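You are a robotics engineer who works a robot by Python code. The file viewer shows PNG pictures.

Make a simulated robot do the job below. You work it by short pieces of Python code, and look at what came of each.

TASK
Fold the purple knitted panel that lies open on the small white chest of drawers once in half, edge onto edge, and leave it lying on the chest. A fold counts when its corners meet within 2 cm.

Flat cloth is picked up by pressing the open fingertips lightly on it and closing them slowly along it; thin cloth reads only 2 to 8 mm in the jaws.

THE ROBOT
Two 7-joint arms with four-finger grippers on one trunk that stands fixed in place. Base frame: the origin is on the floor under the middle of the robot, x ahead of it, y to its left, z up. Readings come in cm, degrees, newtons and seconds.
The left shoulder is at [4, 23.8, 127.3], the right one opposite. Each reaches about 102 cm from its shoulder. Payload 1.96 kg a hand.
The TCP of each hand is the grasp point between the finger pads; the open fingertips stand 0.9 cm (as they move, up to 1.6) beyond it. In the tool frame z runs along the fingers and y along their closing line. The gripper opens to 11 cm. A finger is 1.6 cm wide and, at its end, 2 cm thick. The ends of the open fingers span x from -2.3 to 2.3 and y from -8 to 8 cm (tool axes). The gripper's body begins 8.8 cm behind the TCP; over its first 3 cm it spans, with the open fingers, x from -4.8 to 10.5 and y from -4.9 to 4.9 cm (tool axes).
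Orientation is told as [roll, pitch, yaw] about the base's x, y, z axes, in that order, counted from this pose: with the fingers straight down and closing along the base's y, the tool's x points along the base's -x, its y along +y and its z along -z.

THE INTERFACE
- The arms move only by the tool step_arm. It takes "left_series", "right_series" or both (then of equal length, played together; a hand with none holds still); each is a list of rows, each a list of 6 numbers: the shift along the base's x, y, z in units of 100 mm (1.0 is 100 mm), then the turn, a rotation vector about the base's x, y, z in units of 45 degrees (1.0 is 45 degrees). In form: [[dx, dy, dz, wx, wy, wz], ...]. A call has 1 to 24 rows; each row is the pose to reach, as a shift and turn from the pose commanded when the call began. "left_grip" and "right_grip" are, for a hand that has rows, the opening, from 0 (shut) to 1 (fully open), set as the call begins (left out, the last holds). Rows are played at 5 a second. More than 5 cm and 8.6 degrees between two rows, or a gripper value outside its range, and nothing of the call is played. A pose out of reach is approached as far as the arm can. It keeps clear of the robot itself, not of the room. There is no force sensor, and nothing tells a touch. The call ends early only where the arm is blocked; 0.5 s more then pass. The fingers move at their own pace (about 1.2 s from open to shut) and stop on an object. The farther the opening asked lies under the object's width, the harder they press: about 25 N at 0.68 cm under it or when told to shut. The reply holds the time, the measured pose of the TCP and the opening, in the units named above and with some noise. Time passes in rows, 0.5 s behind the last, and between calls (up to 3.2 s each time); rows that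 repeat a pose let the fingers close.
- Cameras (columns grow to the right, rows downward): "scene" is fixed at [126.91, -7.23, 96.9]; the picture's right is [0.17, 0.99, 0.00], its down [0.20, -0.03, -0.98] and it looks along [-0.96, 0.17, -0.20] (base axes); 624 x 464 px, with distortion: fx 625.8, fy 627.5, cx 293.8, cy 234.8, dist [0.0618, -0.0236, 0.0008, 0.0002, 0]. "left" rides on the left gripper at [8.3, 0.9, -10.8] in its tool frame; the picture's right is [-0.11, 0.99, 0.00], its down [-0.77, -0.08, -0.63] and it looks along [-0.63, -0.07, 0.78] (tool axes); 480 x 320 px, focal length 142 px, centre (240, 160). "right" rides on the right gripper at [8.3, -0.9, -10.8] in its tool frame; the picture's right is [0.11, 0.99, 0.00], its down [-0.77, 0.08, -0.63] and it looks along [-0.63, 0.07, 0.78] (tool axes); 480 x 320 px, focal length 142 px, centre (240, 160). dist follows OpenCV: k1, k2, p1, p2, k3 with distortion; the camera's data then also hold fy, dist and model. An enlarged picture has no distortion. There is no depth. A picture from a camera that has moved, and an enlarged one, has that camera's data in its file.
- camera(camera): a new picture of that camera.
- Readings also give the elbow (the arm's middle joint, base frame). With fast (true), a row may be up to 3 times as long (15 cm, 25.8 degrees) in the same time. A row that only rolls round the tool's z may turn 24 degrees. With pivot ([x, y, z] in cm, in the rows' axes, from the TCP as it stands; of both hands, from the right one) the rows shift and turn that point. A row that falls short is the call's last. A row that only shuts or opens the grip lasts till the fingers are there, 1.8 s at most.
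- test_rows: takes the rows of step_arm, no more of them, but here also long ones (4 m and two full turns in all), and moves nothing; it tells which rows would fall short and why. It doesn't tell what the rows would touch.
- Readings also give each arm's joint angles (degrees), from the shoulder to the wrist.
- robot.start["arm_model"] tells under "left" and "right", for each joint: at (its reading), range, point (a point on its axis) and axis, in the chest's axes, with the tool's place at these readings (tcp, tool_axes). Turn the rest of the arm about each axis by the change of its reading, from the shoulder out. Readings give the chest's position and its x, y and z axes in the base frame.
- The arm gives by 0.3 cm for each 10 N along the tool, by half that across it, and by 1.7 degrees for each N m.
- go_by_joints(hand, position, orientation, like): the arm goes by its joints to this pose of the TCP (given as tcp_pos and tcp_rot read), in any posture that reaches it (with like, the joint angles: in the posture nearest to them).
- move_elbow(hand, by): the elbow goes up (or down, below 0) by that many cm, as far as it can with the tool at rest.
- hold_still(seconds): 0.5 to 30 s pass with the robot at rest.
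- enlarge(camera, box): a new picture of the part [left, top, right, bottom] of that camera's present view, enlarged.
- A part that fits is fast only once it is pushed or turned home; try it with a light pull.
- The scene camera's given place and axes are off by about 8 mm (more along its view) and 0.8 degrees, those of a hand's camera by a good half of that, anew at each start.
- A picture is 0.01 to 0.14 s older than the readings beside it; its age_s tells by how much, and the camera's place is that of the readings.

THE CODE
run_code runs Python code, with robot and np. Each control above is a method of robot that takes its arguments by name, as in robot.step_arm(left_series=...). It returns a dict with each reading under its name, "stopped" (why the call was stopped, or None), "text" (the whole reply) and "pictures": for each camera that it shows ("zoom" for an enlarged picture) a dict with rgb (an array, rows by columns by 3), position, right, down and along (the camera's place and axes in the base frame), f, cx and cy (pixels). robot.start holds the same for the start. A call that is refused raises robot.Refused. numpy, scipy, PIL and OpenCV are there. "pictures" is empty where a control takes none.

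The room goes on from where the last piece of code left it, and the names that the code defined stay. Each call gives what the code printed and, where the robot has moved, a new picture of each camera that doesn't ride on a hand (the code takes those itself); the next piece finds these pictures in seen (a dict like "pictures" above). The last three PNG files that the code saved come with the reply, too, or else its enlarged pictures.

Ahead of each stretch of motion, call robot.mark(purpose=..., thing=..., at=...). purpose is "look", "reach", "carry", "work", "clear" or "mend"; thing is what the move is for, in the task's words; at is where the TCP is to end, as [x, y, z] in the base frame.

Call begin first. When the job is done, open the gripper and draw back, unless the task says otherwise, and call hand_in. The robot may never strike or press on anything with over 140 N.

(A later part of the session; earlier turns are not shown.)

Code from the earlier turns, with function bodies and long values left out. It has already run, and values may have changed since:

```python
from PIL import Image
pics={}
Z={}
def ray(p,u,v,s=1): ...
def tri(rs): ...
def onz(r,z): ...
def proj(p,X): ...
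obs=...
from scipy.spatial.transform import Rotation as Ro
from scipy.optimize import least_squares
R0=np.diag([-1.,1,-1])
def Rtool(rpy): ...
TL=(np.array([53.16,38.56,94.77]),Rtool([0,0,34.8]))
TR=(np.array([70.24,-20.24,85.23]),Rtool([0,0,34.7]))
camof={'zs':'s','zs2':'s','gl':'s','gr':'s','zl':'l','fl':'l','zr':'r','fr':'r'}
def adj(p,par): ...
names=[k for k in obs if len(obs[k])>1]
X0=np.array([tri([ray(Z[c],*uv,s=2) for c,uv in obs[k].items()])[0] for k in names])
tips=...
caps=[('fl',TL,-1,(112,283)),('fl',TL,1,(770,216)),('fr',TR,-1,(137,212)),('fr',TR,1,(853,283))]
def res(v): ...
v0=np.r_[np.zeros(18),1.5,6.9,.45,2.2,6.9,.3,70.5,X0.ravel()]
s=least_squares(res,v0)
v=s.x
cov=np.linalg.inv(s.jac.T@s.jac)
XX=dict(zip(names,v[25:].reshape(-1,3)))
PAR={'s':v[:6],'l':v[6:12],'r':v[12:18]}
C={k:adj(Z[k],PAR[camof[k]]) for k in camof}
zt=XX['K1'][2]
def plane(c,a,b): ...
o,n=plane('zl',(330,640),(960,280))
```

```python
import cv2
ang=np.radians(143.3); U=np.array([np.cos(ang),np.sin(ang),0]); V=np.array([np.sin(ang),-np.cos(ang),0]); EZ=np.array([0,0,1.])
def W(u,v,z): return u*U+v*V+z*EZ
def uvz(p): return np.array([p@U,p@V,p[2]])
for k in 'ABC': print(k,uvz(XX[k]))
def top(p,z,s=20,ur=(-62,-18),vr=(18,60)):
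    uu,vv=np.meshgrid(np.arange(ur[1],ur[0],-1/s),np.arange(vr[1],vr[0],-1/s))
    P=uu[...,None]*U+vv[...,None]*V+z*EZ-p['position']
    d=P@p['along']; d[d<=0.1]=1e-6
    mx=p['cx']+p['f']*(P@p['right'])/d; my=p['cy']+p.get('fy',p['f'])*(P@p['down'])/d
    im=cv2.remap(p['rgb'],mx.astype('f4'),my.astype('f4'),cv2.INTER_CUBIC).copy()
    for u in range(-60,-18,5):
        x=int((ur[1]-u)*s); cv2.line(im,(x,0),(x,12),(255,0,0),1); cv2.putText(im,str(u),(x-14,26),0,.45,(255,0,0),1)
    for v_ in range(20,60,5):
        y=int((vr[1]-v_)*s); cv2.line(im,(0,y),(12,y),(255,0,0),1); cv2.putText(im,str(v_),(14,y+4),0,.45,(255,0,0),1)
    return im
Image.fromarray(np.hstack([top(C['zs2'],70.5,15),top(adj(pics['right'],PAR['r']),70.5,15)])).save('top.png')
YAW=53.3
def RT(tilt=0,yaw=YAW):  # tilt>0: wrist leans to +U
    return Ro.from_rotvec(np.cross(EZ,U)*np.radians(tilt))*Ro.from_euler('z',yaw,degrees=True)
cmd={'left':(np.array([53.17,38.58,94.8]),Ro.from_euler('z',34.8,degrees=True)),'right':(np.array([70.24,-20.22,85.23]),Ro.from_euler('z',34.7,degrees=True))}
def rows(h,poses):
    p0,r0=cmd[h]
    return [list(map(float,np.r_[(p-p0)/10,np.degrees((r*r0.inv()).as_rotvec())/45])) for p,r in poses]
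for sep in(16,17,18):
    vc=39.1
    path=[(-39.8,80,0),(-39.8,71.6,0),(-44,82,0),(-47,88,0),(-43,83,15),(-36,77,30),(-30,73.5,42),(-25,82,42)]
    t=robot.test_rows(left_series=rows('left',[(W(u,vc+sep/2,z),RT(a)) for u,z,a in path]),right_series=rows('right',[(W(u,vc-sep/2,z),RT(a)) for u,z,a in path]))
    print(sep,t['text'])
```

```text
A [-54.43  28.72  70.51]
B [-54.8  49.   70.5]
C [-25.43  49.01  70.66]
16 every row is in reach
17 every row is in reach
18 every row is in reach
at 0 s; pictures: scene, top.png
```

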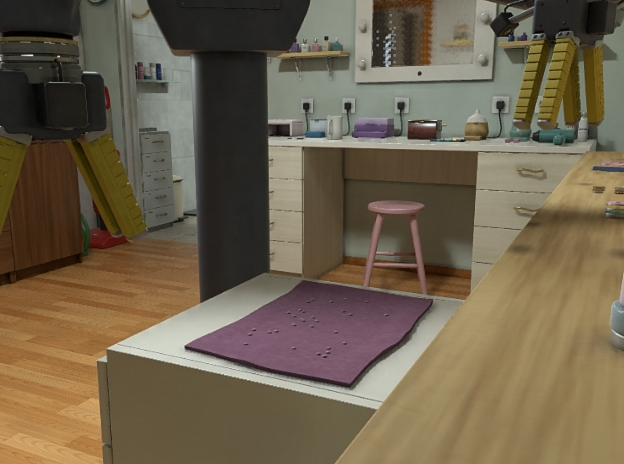

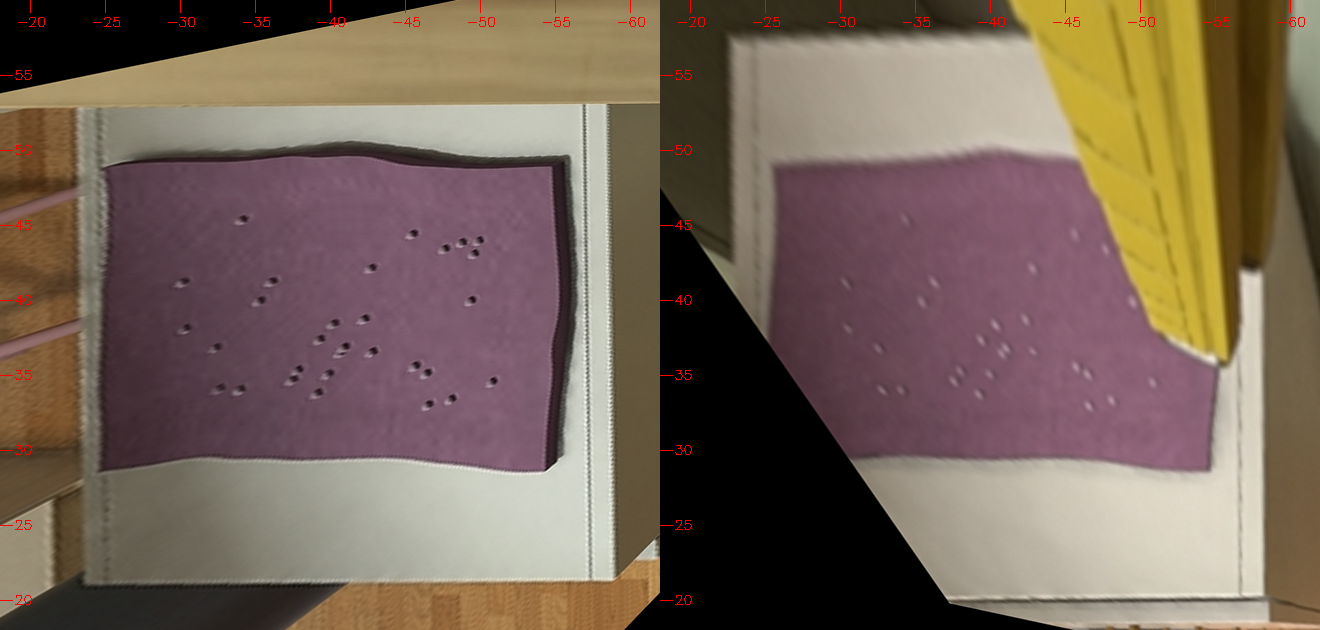

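```python
from scipy.spatial.transform import Slerp
def ease(n):
    t=np.arange(1,n+1)/n; return 0.5-0.5*np.cos(np.pi*t)
def line(h,p,r,n):
    p0,r0=cmd[h]; sl=Slerp([0,1],Ro.concatenate([r0,r]))
    return [(p0+(p-p0)*s_,sl(min(s_,1))) for s_ in ease(n)]
def show(r):
    for h in('left','right'):
        print(h,'uvz',uvz(np.array(r[h+'_tcp_pos'])),'cmd',uvz(cmd[h][0]),'rot',r[h+'_tcp_rot'],'w',r[h+'_gripper_width'])
    print('t',r['time'],'stopped',r['stopped'])
def go(L=None,R=None,gl=None,gr=None):
    kw={}
    if L: kw['left_series']=rows('left',L)
    if R: kw['right_series']=rows('right',R)
    if gl is not None: kw['left_grip']=gl
    if gr is not None: kw['right_grip']=gr
    r=robot.step_arm(**kw)
    if L: cmd['left']=L[-1]
    if R: cmd['right']=R[-1]
    show(r); return r
def snap(tag,box=None):
    out={}
    for c in('left','right'):
        out[c]=robot.camera(camera=c)['pictures'][c]
    Image.fromarray(np.vstack([cv2.resize(out[c]['rgb'],None,fx=2,fy=2,interpolation=cv2.INTER_CUBIC) for c in('left','right')])).save(tag+'_h.png')
    if box:
        z=robot.enlarge(camera='scene',box=box)['pictures']['zoom']; out['s']=z
        Image.fromarray(cv2.resize(z['rgb'],None,fx=2,fy=2,interpolation=cv2.INTER_CUBIC)).save(tag+'_s.png')
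    return out
pl,pr=W(-40.0,48.0,76.5),W(-39.7,31.0,76.5)
L=line('left',pl,RT(),14);R=line('right',pr,RT(),14)
print(robot.test_rows(left_series=rows('left',L),right_series=rows('right',R))['text'])
robot.mark(purpose='reach',thing='purple knitted panel',at=list(map(float,W(-39.7,31.0,71.7))))
r=go(L,R,0.62,0.62); print(r['text'])
S1=snap('s1',[160,180,460,400])
```

```text
every row is in reach
left uvz [-39.92  47.99  76.56] cmd [-40.   48.   76.5] rot [0.1, 0.1, 53.4] w 6.87
right uvz [-39.7   30.99  76.42] cmd [-39.7  31.   76.5] rot [-0.2, -0.3, 53.2] w 6.88
t 3.1 stopped None
time: 3.1
left_tcp_pos: [60.69, 14.62, 76.56]
left_tcp_rot: [0.1, 0.1, 53.4]
left_gripper_width: 6.87
left_joint angles: [49.3, 23.9, -64.7, 81.9, 88.6, -109.7, 138.3]
left_elbow: [36.67, 38.75, 101.44]
right_tcp_pos: [50.35, 1.12, 76.42]
right_tcp_rot: [-0.2, -0.3, 53.2]
right_gripper_width: 6.88
right_joint angles: [38.0, 9.1, -59.5, 92.5, 84.7, -130.4, 56.0]
right_elbow: [32.49, -28.01, 93.8]
left joints allow a turn about the tool's z of: [310.0, -30.0]
right joints allow a turn about the tool's z of: [120.0, -230.0]
chest position: [0.01, -0.07, 127.25]
chest axes: [[1.0, 0.0, 0.0], [0.0, 1.0, 0.0], [0.0, 0.0, 1.0]]
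at 3 s; pictures: scene, s1_h.png, s1_s.png
```

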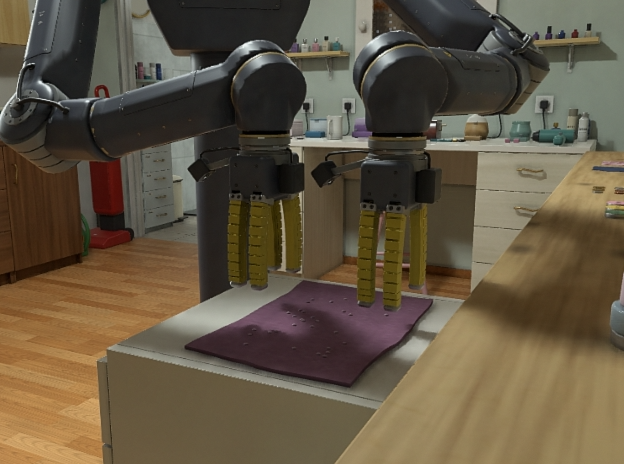

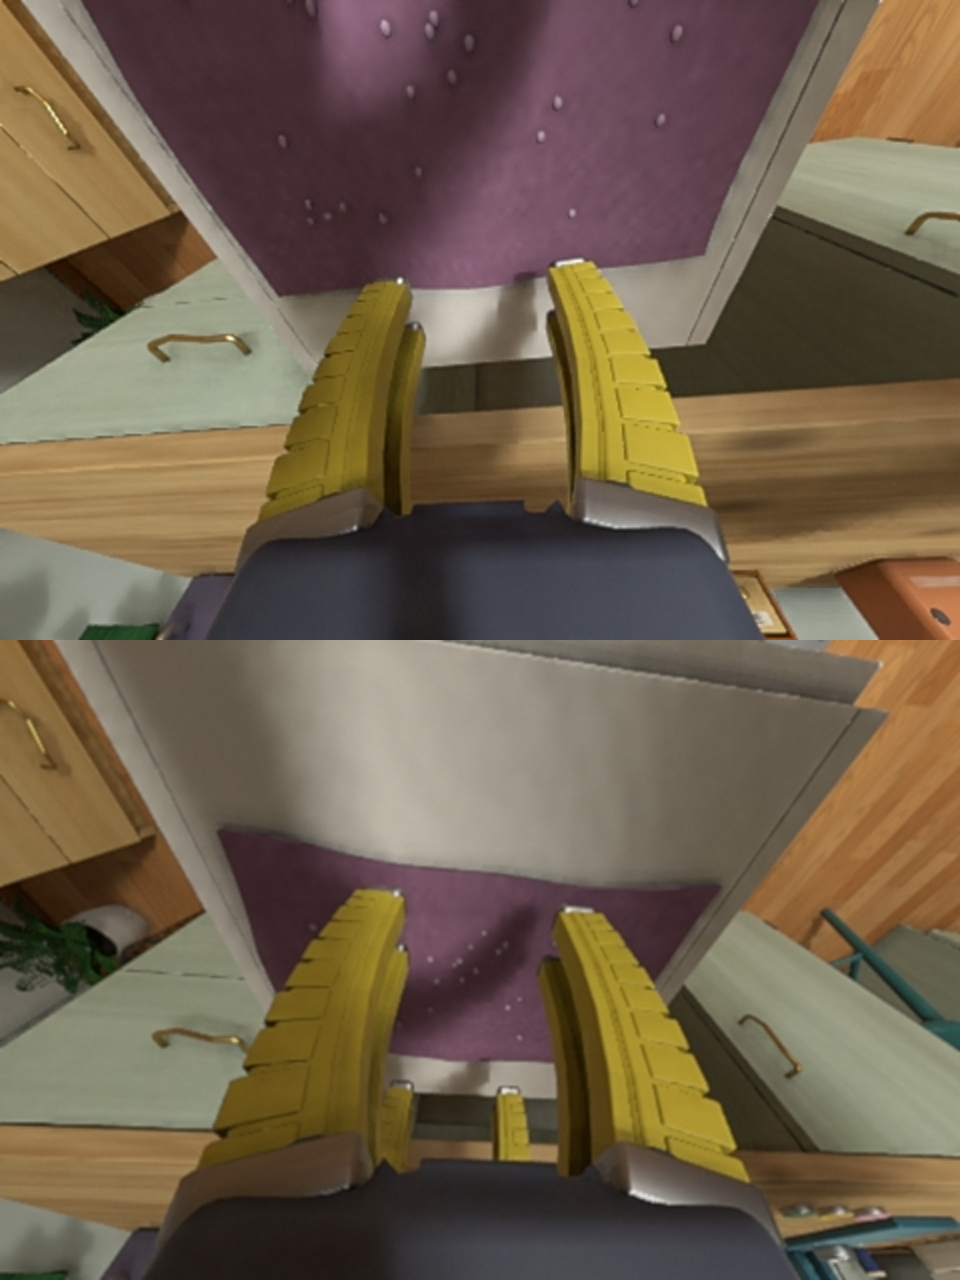

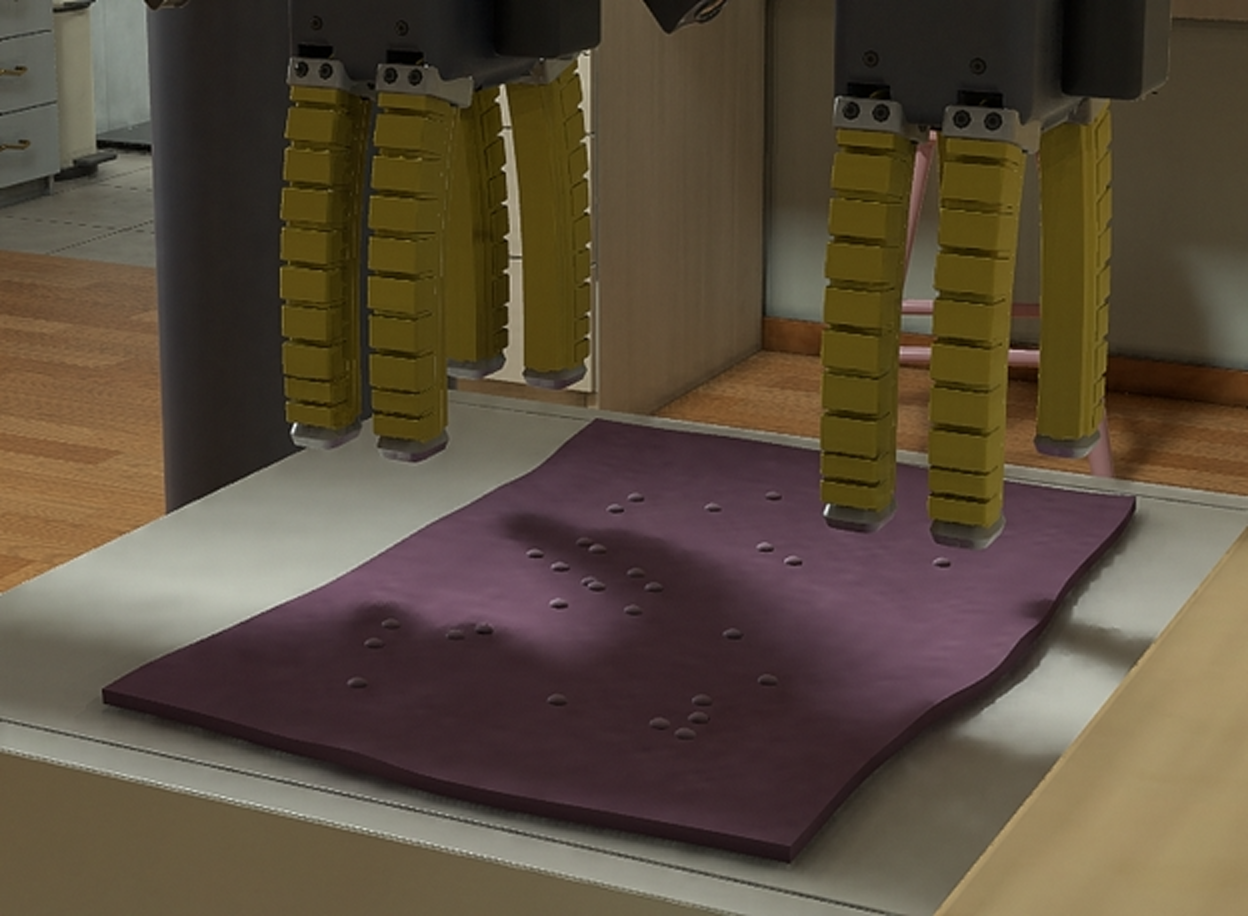

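```python
for nm,c,box in [('l1','left',[110,0,390,186]),('r1','right',[90,20,450,260])]:
    z=robot.enlarge(camera=c,box=box)['pictures']['zoom']; Z[nm]=z
    Image.fromarray(cv2.resize(z['rgb'],None,fx=3,fy=3,interpolation=cv2.INTER_CUBIC)).save(nm+'.png')
Z['s1']=S1['s']
def adjc(p,par,ref):
    # par was fitted in the base frame at the camera pose ref; carry it with the camera
    M=np.c_[p['right'],p['down'],p['along']]@np.c_[ref['right'],ref['down'],ref['along']].T
    return adj(p,np.r_[M@par[:3],M@par[3:]])
def cal(p,c): return adj(p,PAR['s']) if c=='s' else adjc(p,PAR[c],pics['left' if c=='l' else 'right'])
for nm,c in(('l1','l'),('r1','r')):
    q=cal(Z[nm],c)
    print(nm,{k:tuple((proj(q,x)*3+1).round().astype(int).tolist()) for k,x in XX.items()})
```

```text
l1 {'A': (-833, -778), 'B': (158, 762), 'C': (1251, 654), 'b1': (908, 550), 'b2': (513, 442), 'b3': (422, 564), 'b4': (162, 364), 'b5': (-113, -31), 'b6': (827, 350), 'b7': (871, 263), 'b8': (493, 234), 'b9': (1134, 308), 'b10': (1, -188), 'b11': (173, -26), 'b12': (234, 14), 'b13': (428, 68), 'b14': (600, 196), 'b15': (643, 105), 'b16': (1102, -312), 'b17': (1001, -301), 'b18': (1177, 83), 'b19': (232, 567), 'K1': (-3628, -4126), 'K1b': (-3496, -4360)}
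r1 {'A': (67, 295), 'B': (256, 729), 'C': (828, 767), 'b1': (678, 714), 'b2': (500, 656), 'b3': (439, 685), 'b4': (334, 608), 'b5': (262, 490), 'b6': (653, 654), 'b7': (677, 634), 'b8': (512, 600), 'b9': (784, 663), 'b10': (339, 468), 'b11': (396, 516), 'b12': (418, 529), 'b13': (499, 556), 'b14': (563, 599), 'b15': (589, 581), 'b16': (783, 528), 'b17': (748, 523), 'b18': (805, 613), 'b19': (337, 672), 'K1': (-330, -220), 'K1b': (-242, -203)}
at 3 s; pictures: l1.png, r1.png
```

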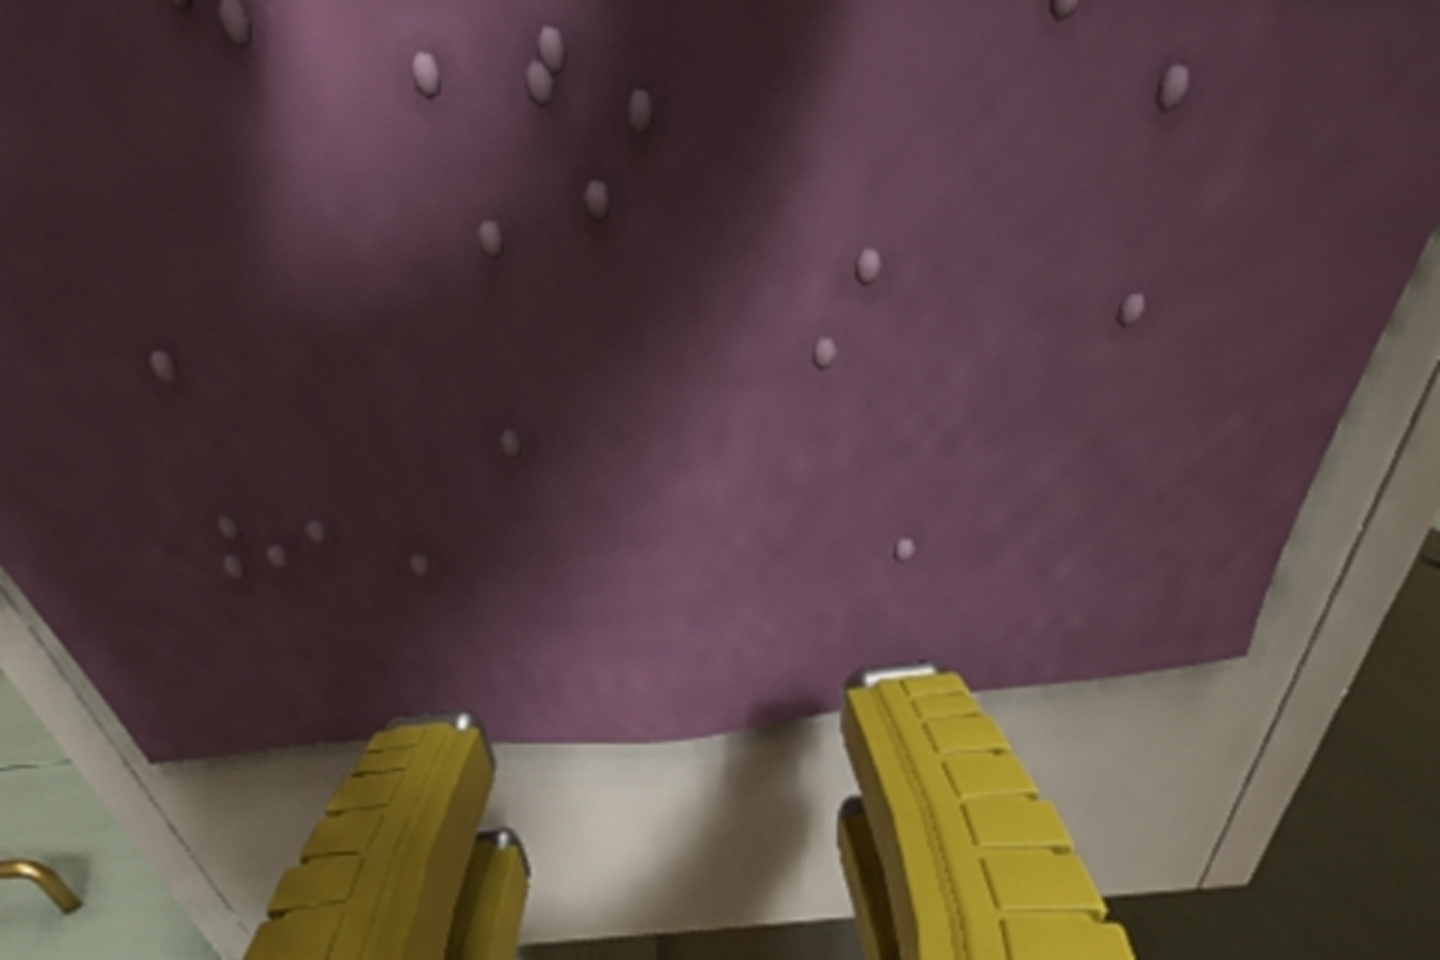

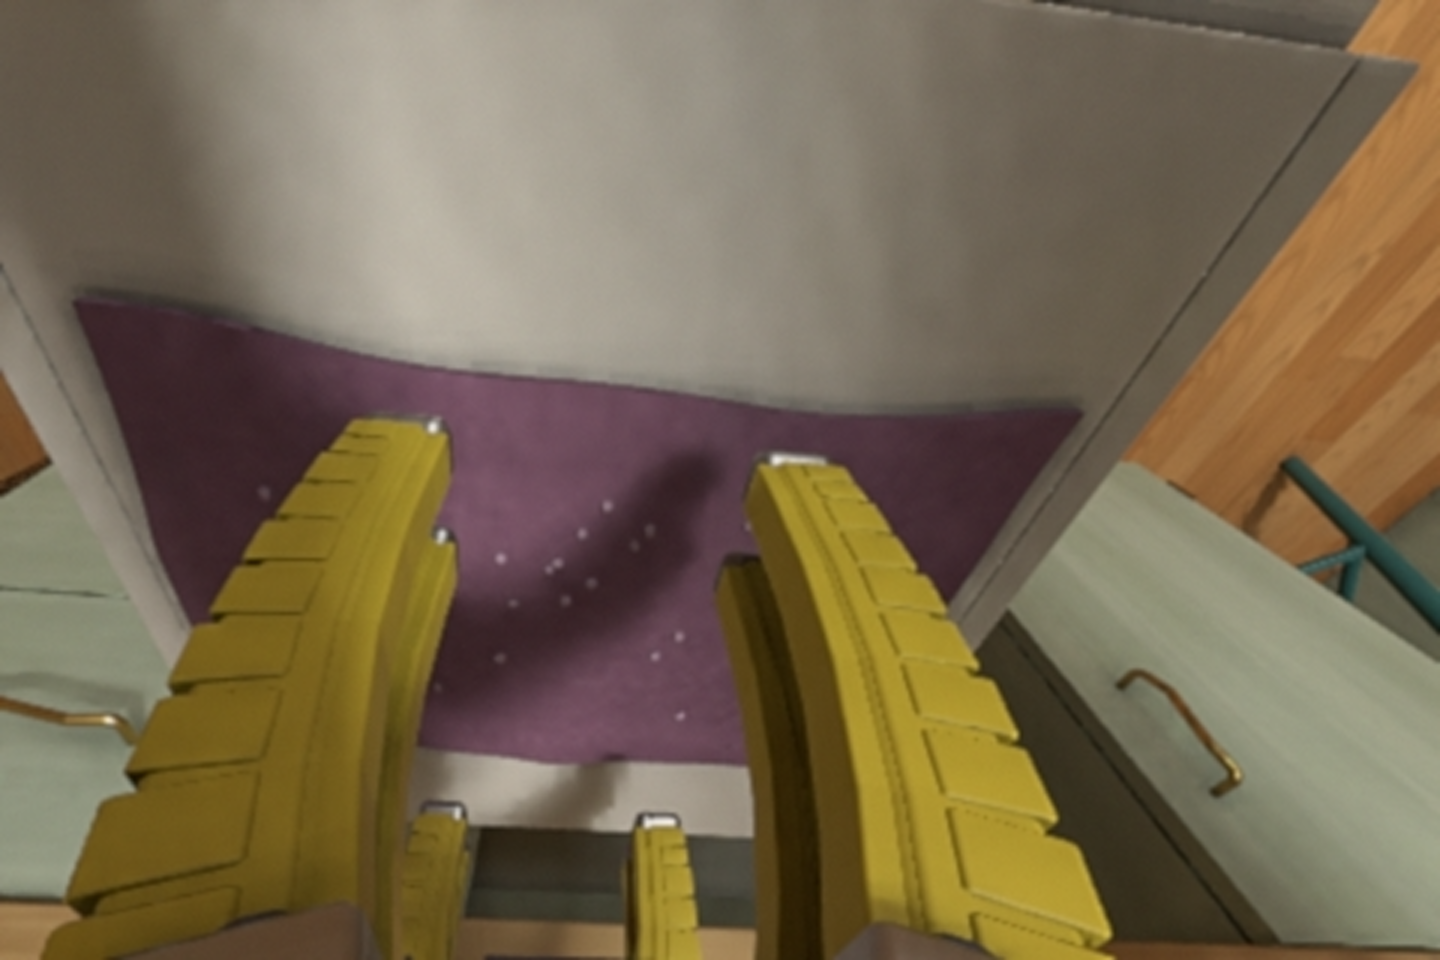

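```python
ql,qr,qs=cal(Z['l1'],'l'),cal(Z['r1'],'r'),cal(Z['s1'],'s')
for k,q,uv,suv in[('A',qr,(76,300),(103,690)),('D',qr,(1082,412),(597,420)),('B',ql,(151,762),(792,847)),('C',ql,(1248,654),(1135,496))]:
    x,e=tri([ray(q,*uv,3),ray(qs,*suv,2)])
    print(k,uvz(onz(ray(q,*uv,3),70.5)),uvz(x),np.array(e))
# fingertip caps
for k,q,uv in[('r-',qr,(400,420)),('r+',qr,(795,459)),('l-',ql,(435,719)),('l+',ql,(895,672))]:
    print(k,uvz(onz(ray(q,*uv,3),75.3)))
def onu(r,u):
    o,d=r; return o+d*(u-o@U)/(d@U)
for uv,u in[((325,441),-44.1),((411,455),-44.1),((476,373),-35.3),((554,384),-35.3),((857,524),-44.4),((967,541),-44.4),((1068,451),-35.6)]:
    print(uvz(onu(ray(qs,*uv,2),u)))
for uv in[(1415,65),(1355,58)]: print('chest',uvz(onz(ray(qr,*uv,3),69.95)))
```

```text
A [-54.27  28.85  70.5 ] [-54.34  28.79  70.49] [0.09 0.09]
D [-24.85  28.84  70.5 ] [-24.91  28.81  70.54] [0.02 0.02]
B [-54.99  48.98  70.5 ] [-54.93  49.01  70.55] [0.05 0.05]
C [-25.37  49.1   70.5 ] [-25.51  49.01  70.71] [0.03 0.03]
r- [-44.33  29.    75.3 ]
r+ [-35.31  28.97  75.3 ]
l- [-44.51  45.96  75.3 ]
l+ [-35.65  45.97  75.3 ]
[-44.1   29.34  74.87]
[-44.1   32.34  74.85]
[-35.3   29.58  74.9 ]
[-35.3   32.48  74.89]
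[-44.4   46.49  74.95]
[-44.4   49.58  74.95]
[-35.6   49.65  75.07]
chest [-22.22  20.38  69.95]
chest [-23.69  20.42  69.95]
at 3 s; pictures: none, as the robot has not moved
```

```python
YAW=52.0
def RT(tilt=0): return Ro.from_rotvec(np.cross(EZ,U)*np.radians(tilt))*Ro.from_euler('z',YAW,degrees=True)
uL,uR=-40.12,-39.6
L=line('left',W(uL,47.95,71.68),RT(),7);R=line('right',W(uR,31.0,71.72),RT(),7)
r=go(L,R)
S2=snap('s2',[180,250,450,400])
```

```text
left uvz [-40.16  47.93  71.84] cmd [-40.12  47.95  71.68] rot [-0.1, 0.1, 52.0] w 6.92
right uvz [-39.68  31.07  71.95] cmd [-39.6   31.    71.72] rot [0.0, -0.2, 52.2] w 6.91
t 4.8 stopped None
at 5 s; pictures: scene, s2_h.png, s2_s.png
```

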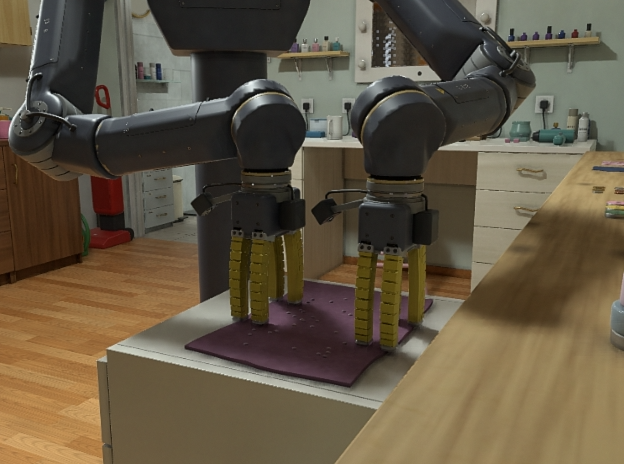

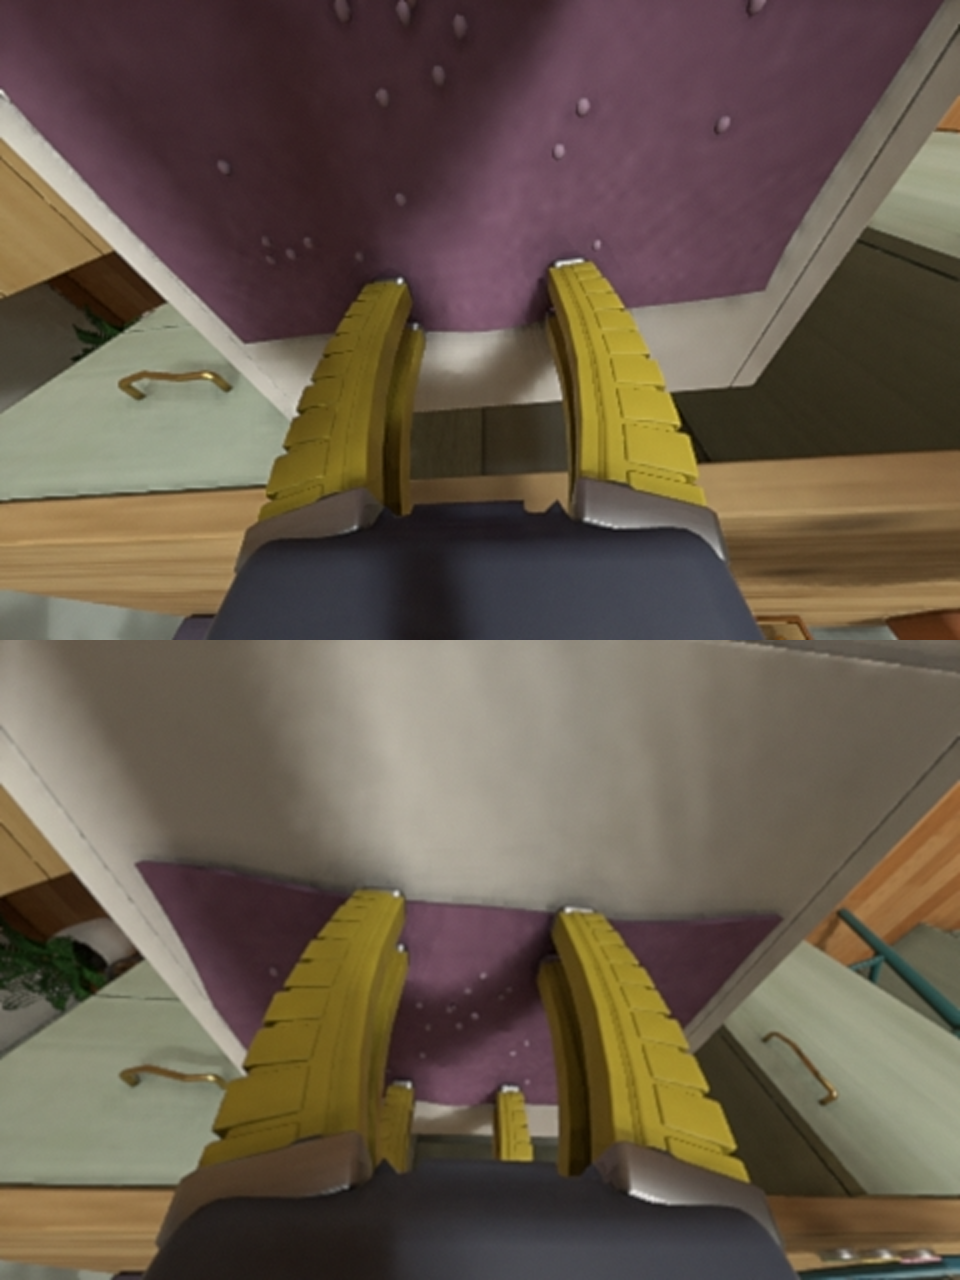

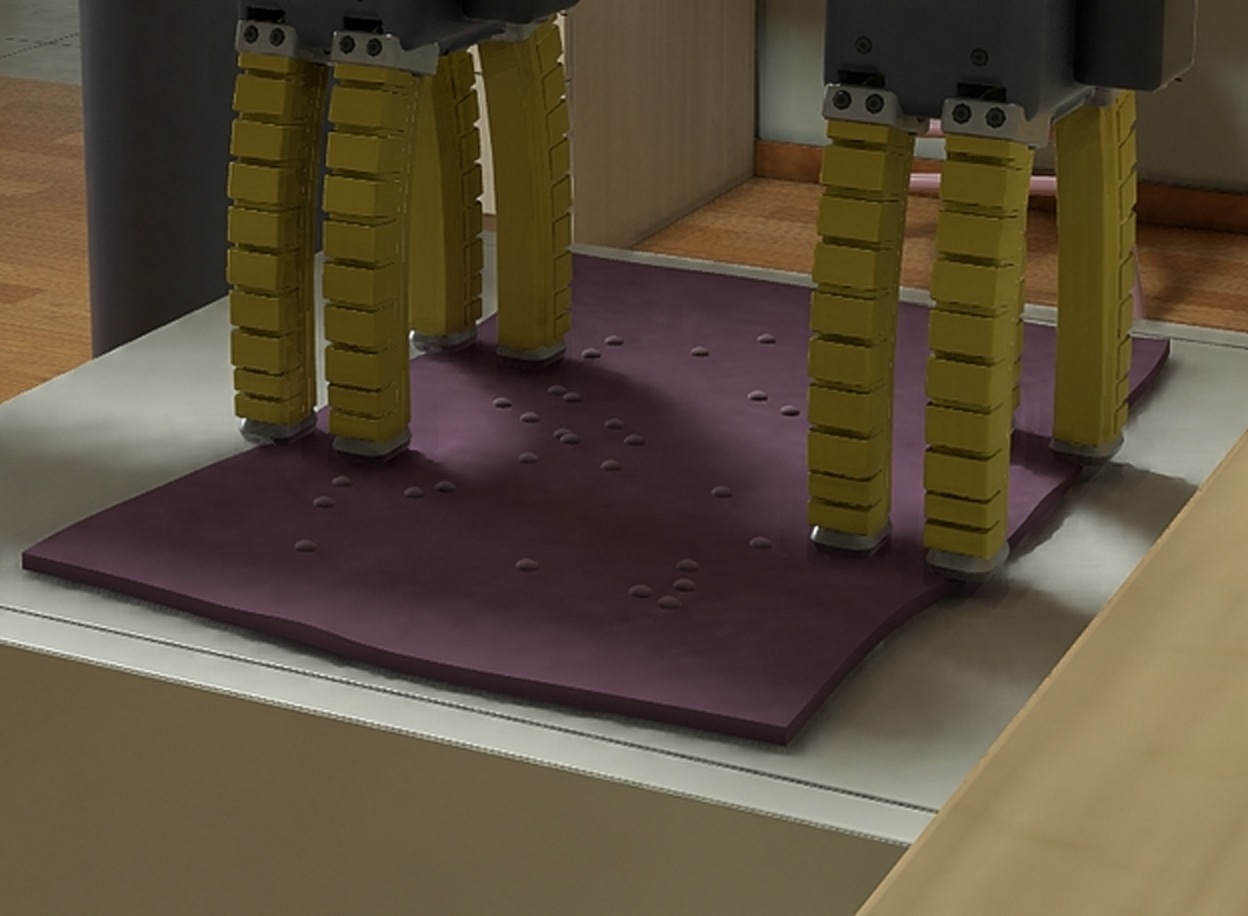

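```python
def hold(dz=0,n=1): return [(cmd['left'][0]+EZ*dz,cmd['left'][1])]*n,[(cmd['right'][0]+EZ*dz,cmd['right'][1])]*n
for g in(0.5,0.38):
    r=go(*hold(),g,g)
S3=snap('s3',[180,250,450,400])
```

```text
left uvz [-40.24  47.95  72.04] cmd [-40.12  47.95  71.68] rot [-0.3, -0.1, 52.0] w 5.55
right uvz [-39.59  30.93  71.92] cmd [-39.6   31.    71.72] rot [-0.1, -0.3, 52.2] w 5.43
t 6.3 stopped None
left uvz [-40.29  47.97  72.  ] cmd [-40.12  47.95  71.68] rot [-0.4, -0.2, 51.8] w 4.27
right uvz [-39.58  30.96  71.88] cmd [-39.6   31.    71.72] rot [0.0, -0.5, 52.3] w 4.14
t 8.3 stopped None
at 8 s; pictures: scene, s3_h.png, s3_s.png
```

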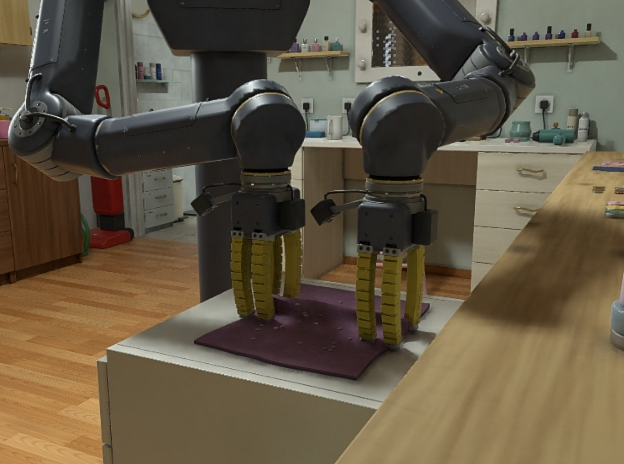

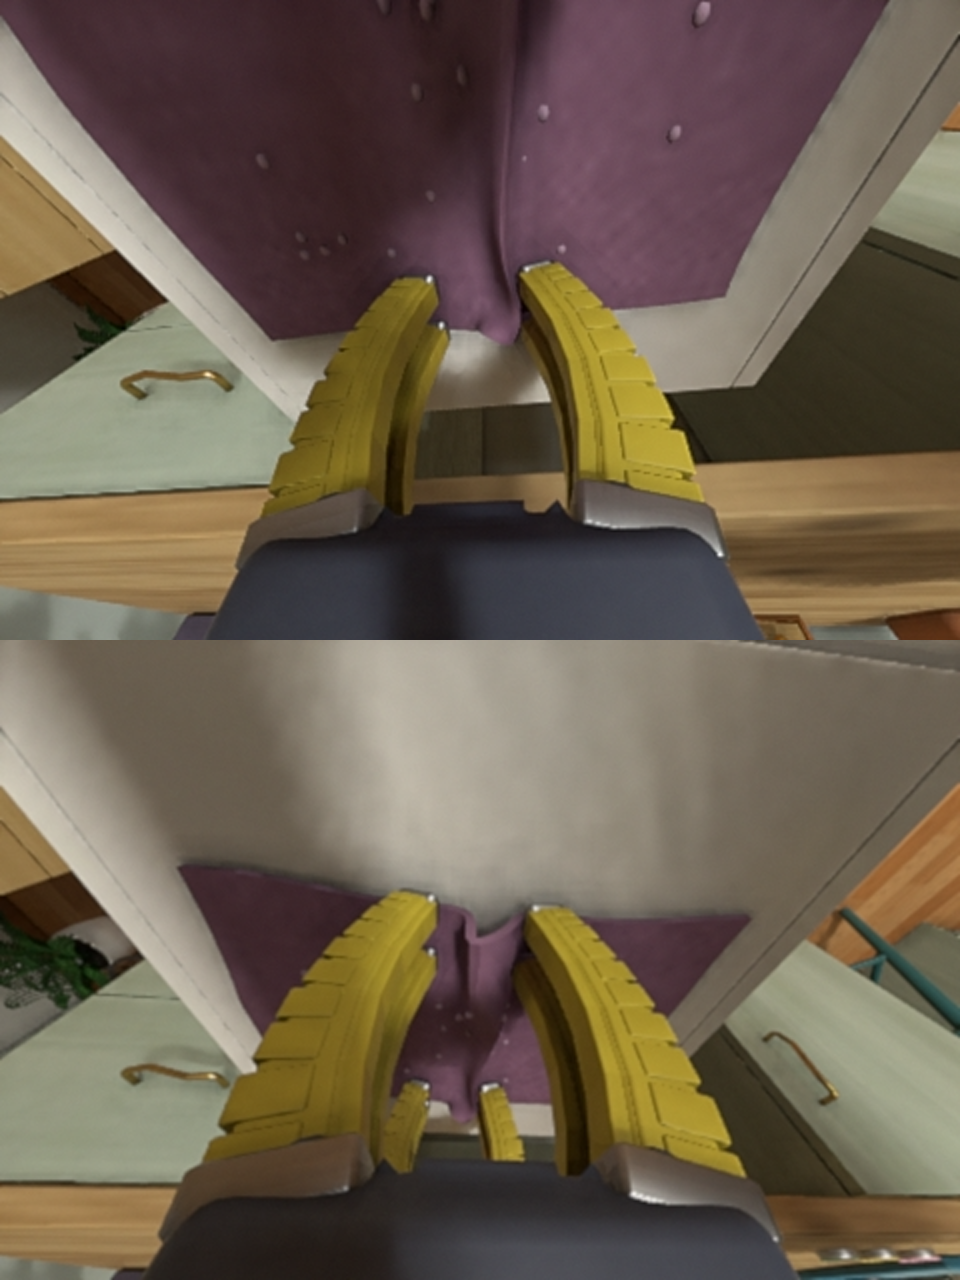

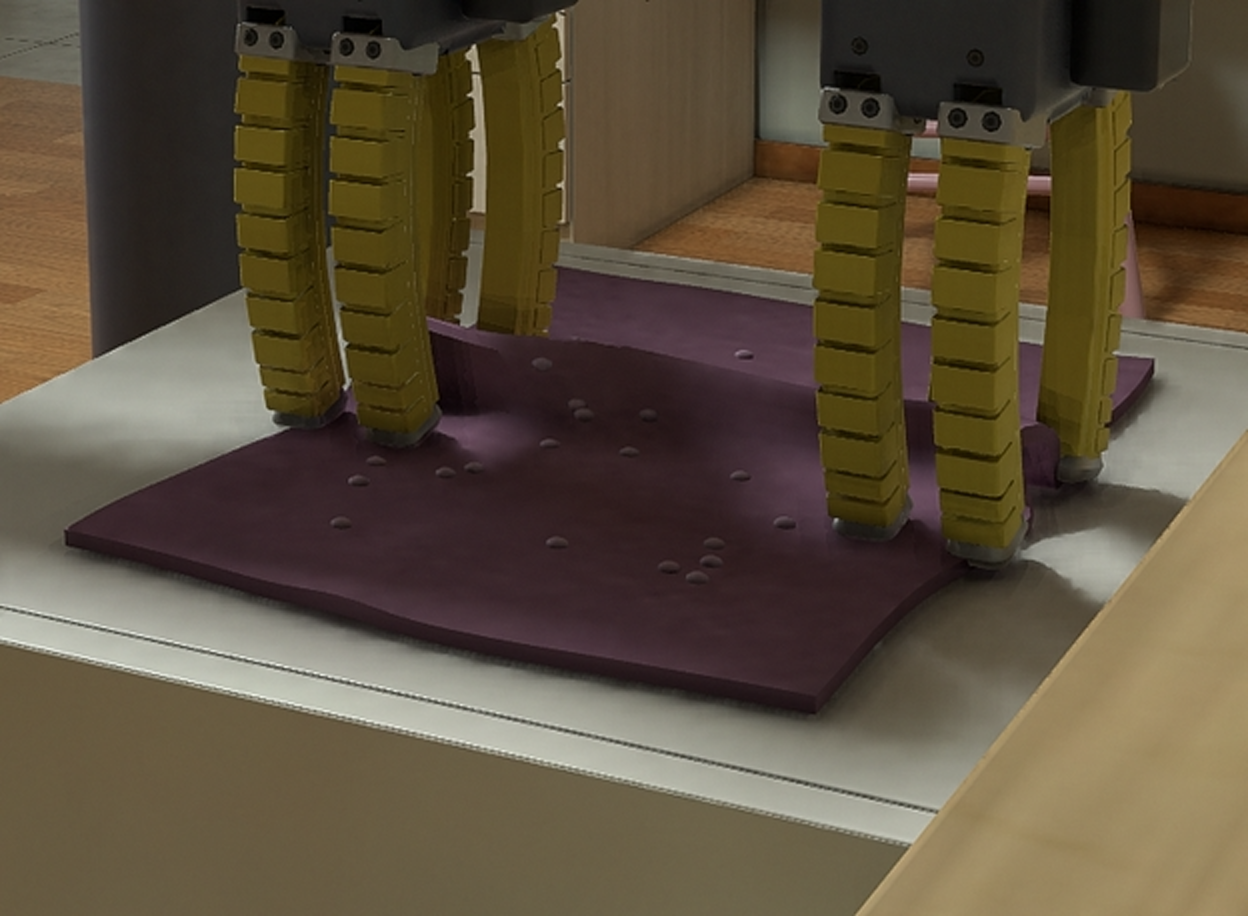

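```python
def corners(S,A,D,B,Cc,z=70.5):
    ql,qr=cal(S['left'],'l'),cal(S['right'],'r')
    for k,q,uv in[('A',qr,A),('D',qr,D),('B',ql,B),('C',ql,Cc)]:
        print(k,uvz(onz(ray(q,uv[0],uv[1]%640,2),z)))
corners(S3,(179,867),(750,916),(273,340),(726,296))
for g in(0.26,0.14):
    r=go(*hold(),g,g)
S4=snap('s4',[180,250,450,400])
```

```text
A [-52.53  28.69  70.5 ]
D [-26.56  28.76  70.5 ]
B [-53.1   48.86  70.5 ]
C [-27.48  49.17  70.5 ]
left uvz [-40.08  47.91  71.76] cmd [-40.12  47.95  71.68] rot [-0.1, 0.3, 51.8] w 2.84
right uvz [-39.59  30.97  71.78] cmd [-39.6   31.    71.72] rot [0.0, -0.1, 52.2] w 2.97
t 10.1 stopped None
left uvz [-39.99  47.73  71.78] cmd [-40.12  47.95  71.68] rot [-0.1, -0.1, 51.9] w 1.65
right uvz [-39.6   30.95  71.74] cmd [-39.6   31.    71.72] rot [0.0, -0.2, 52.2] w 1.55
t 11.7 stopped None
at 12 s; pictures: scene, s4_h.png, s4_s.png
```

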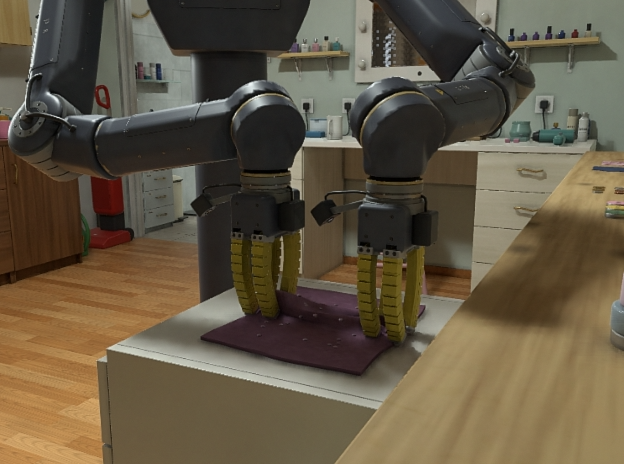

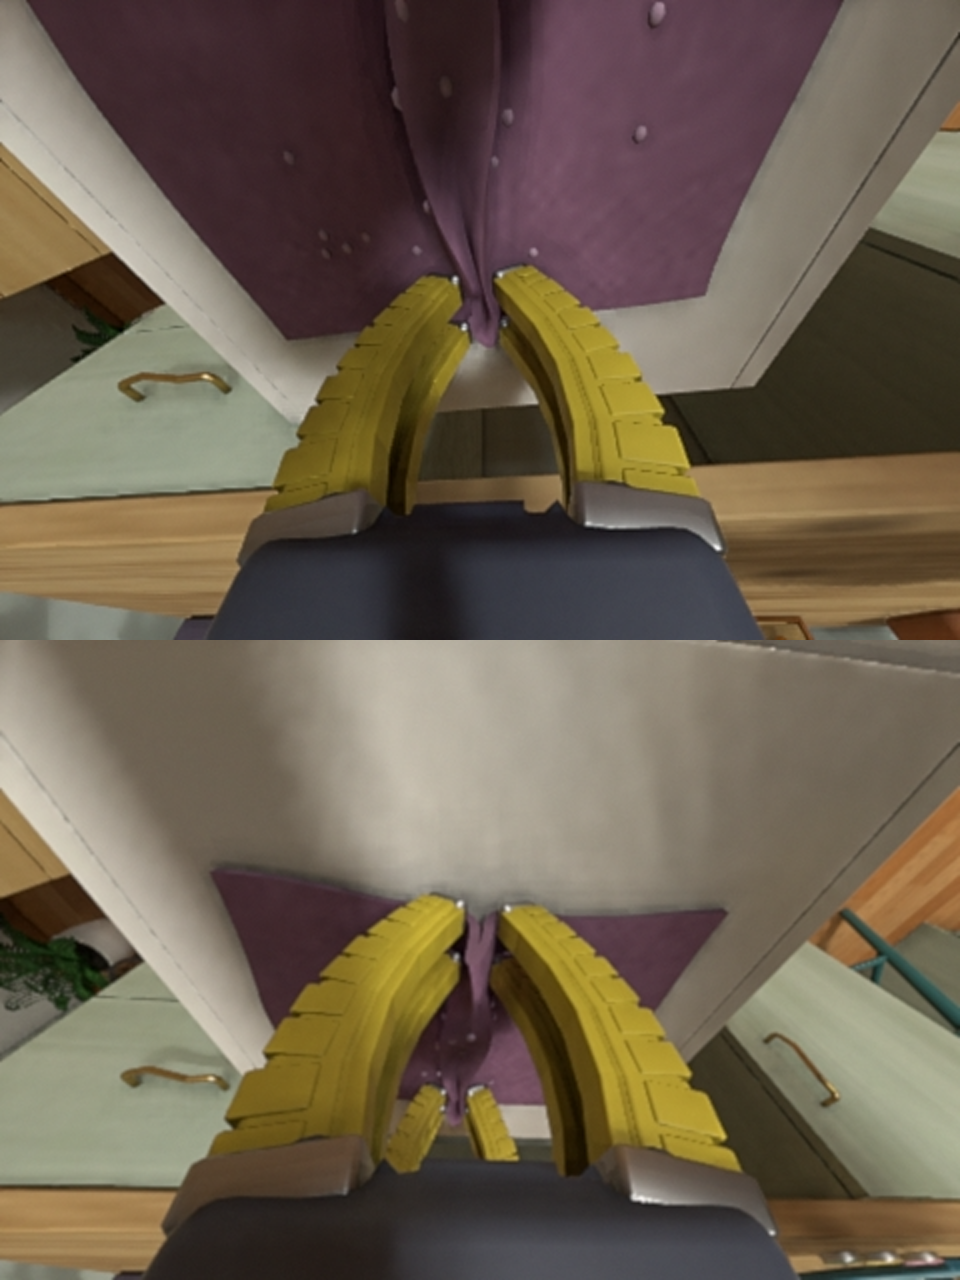

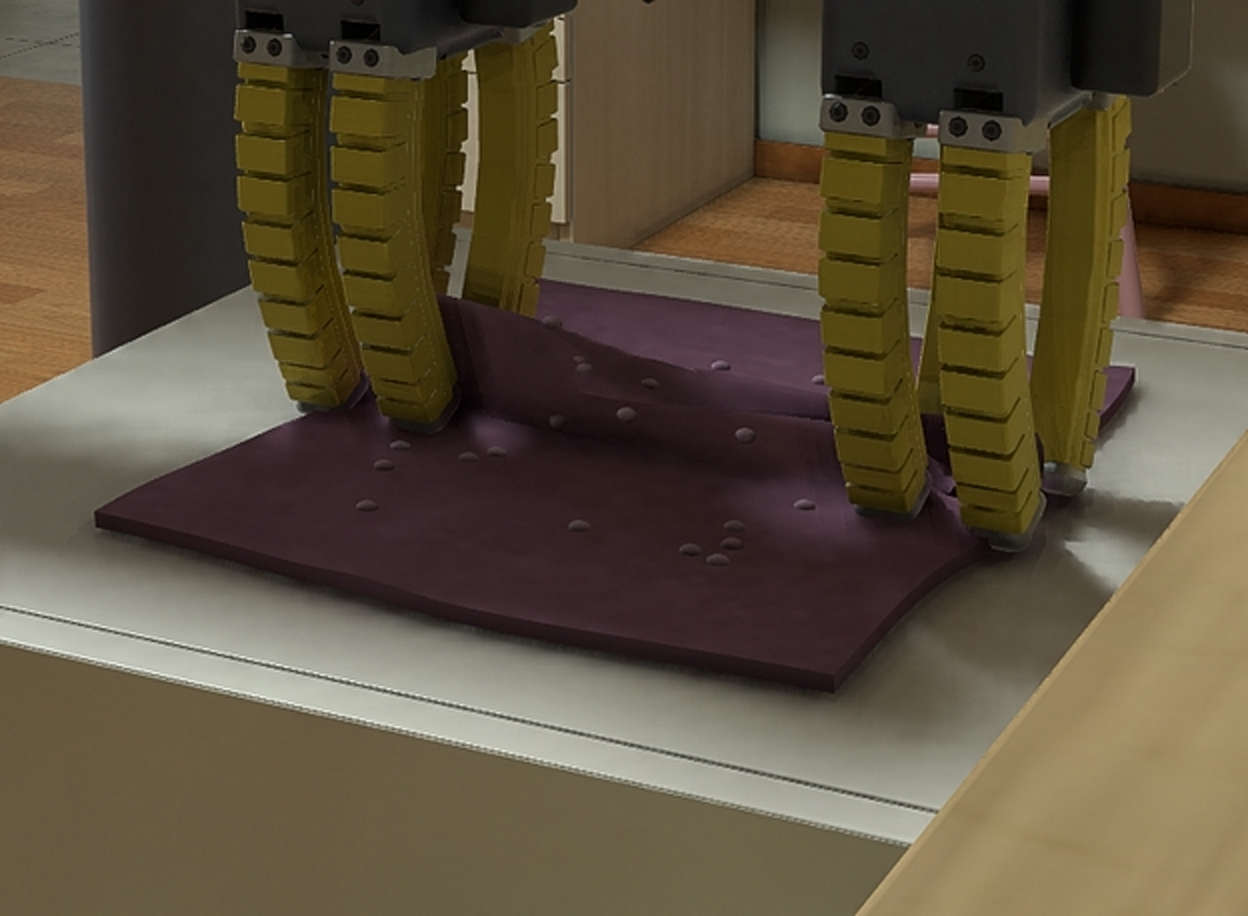

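```python
corners(S4,(211,871),(727,911),(287,339),(706,294))
r=go(*hold(-0.12,2),0,0)
S5=snap('s5',[180,250,450,400])
```

```text
A [-51.12  28.66  70.5 ]
D [-27.91  28.51  70.5 ]
B [-51.99  48.82  70.5 ]
C [-28.42  48.86  70.5 ]
left uvz [-40.14  47.9   71.6 ] cmd [-40.12  47.95  71.56] rot [-0.1, 0.2, 51.9] w 0.67
right uvz [-39.64  31.05  71.67] cmd [-39.6  31.   71.6] rot [-0.2, 0.1, 52.1] w 0.42
t 13.6 stopped None
at 14 s; pictures: scene, s5_h.png, s5_s.png
```

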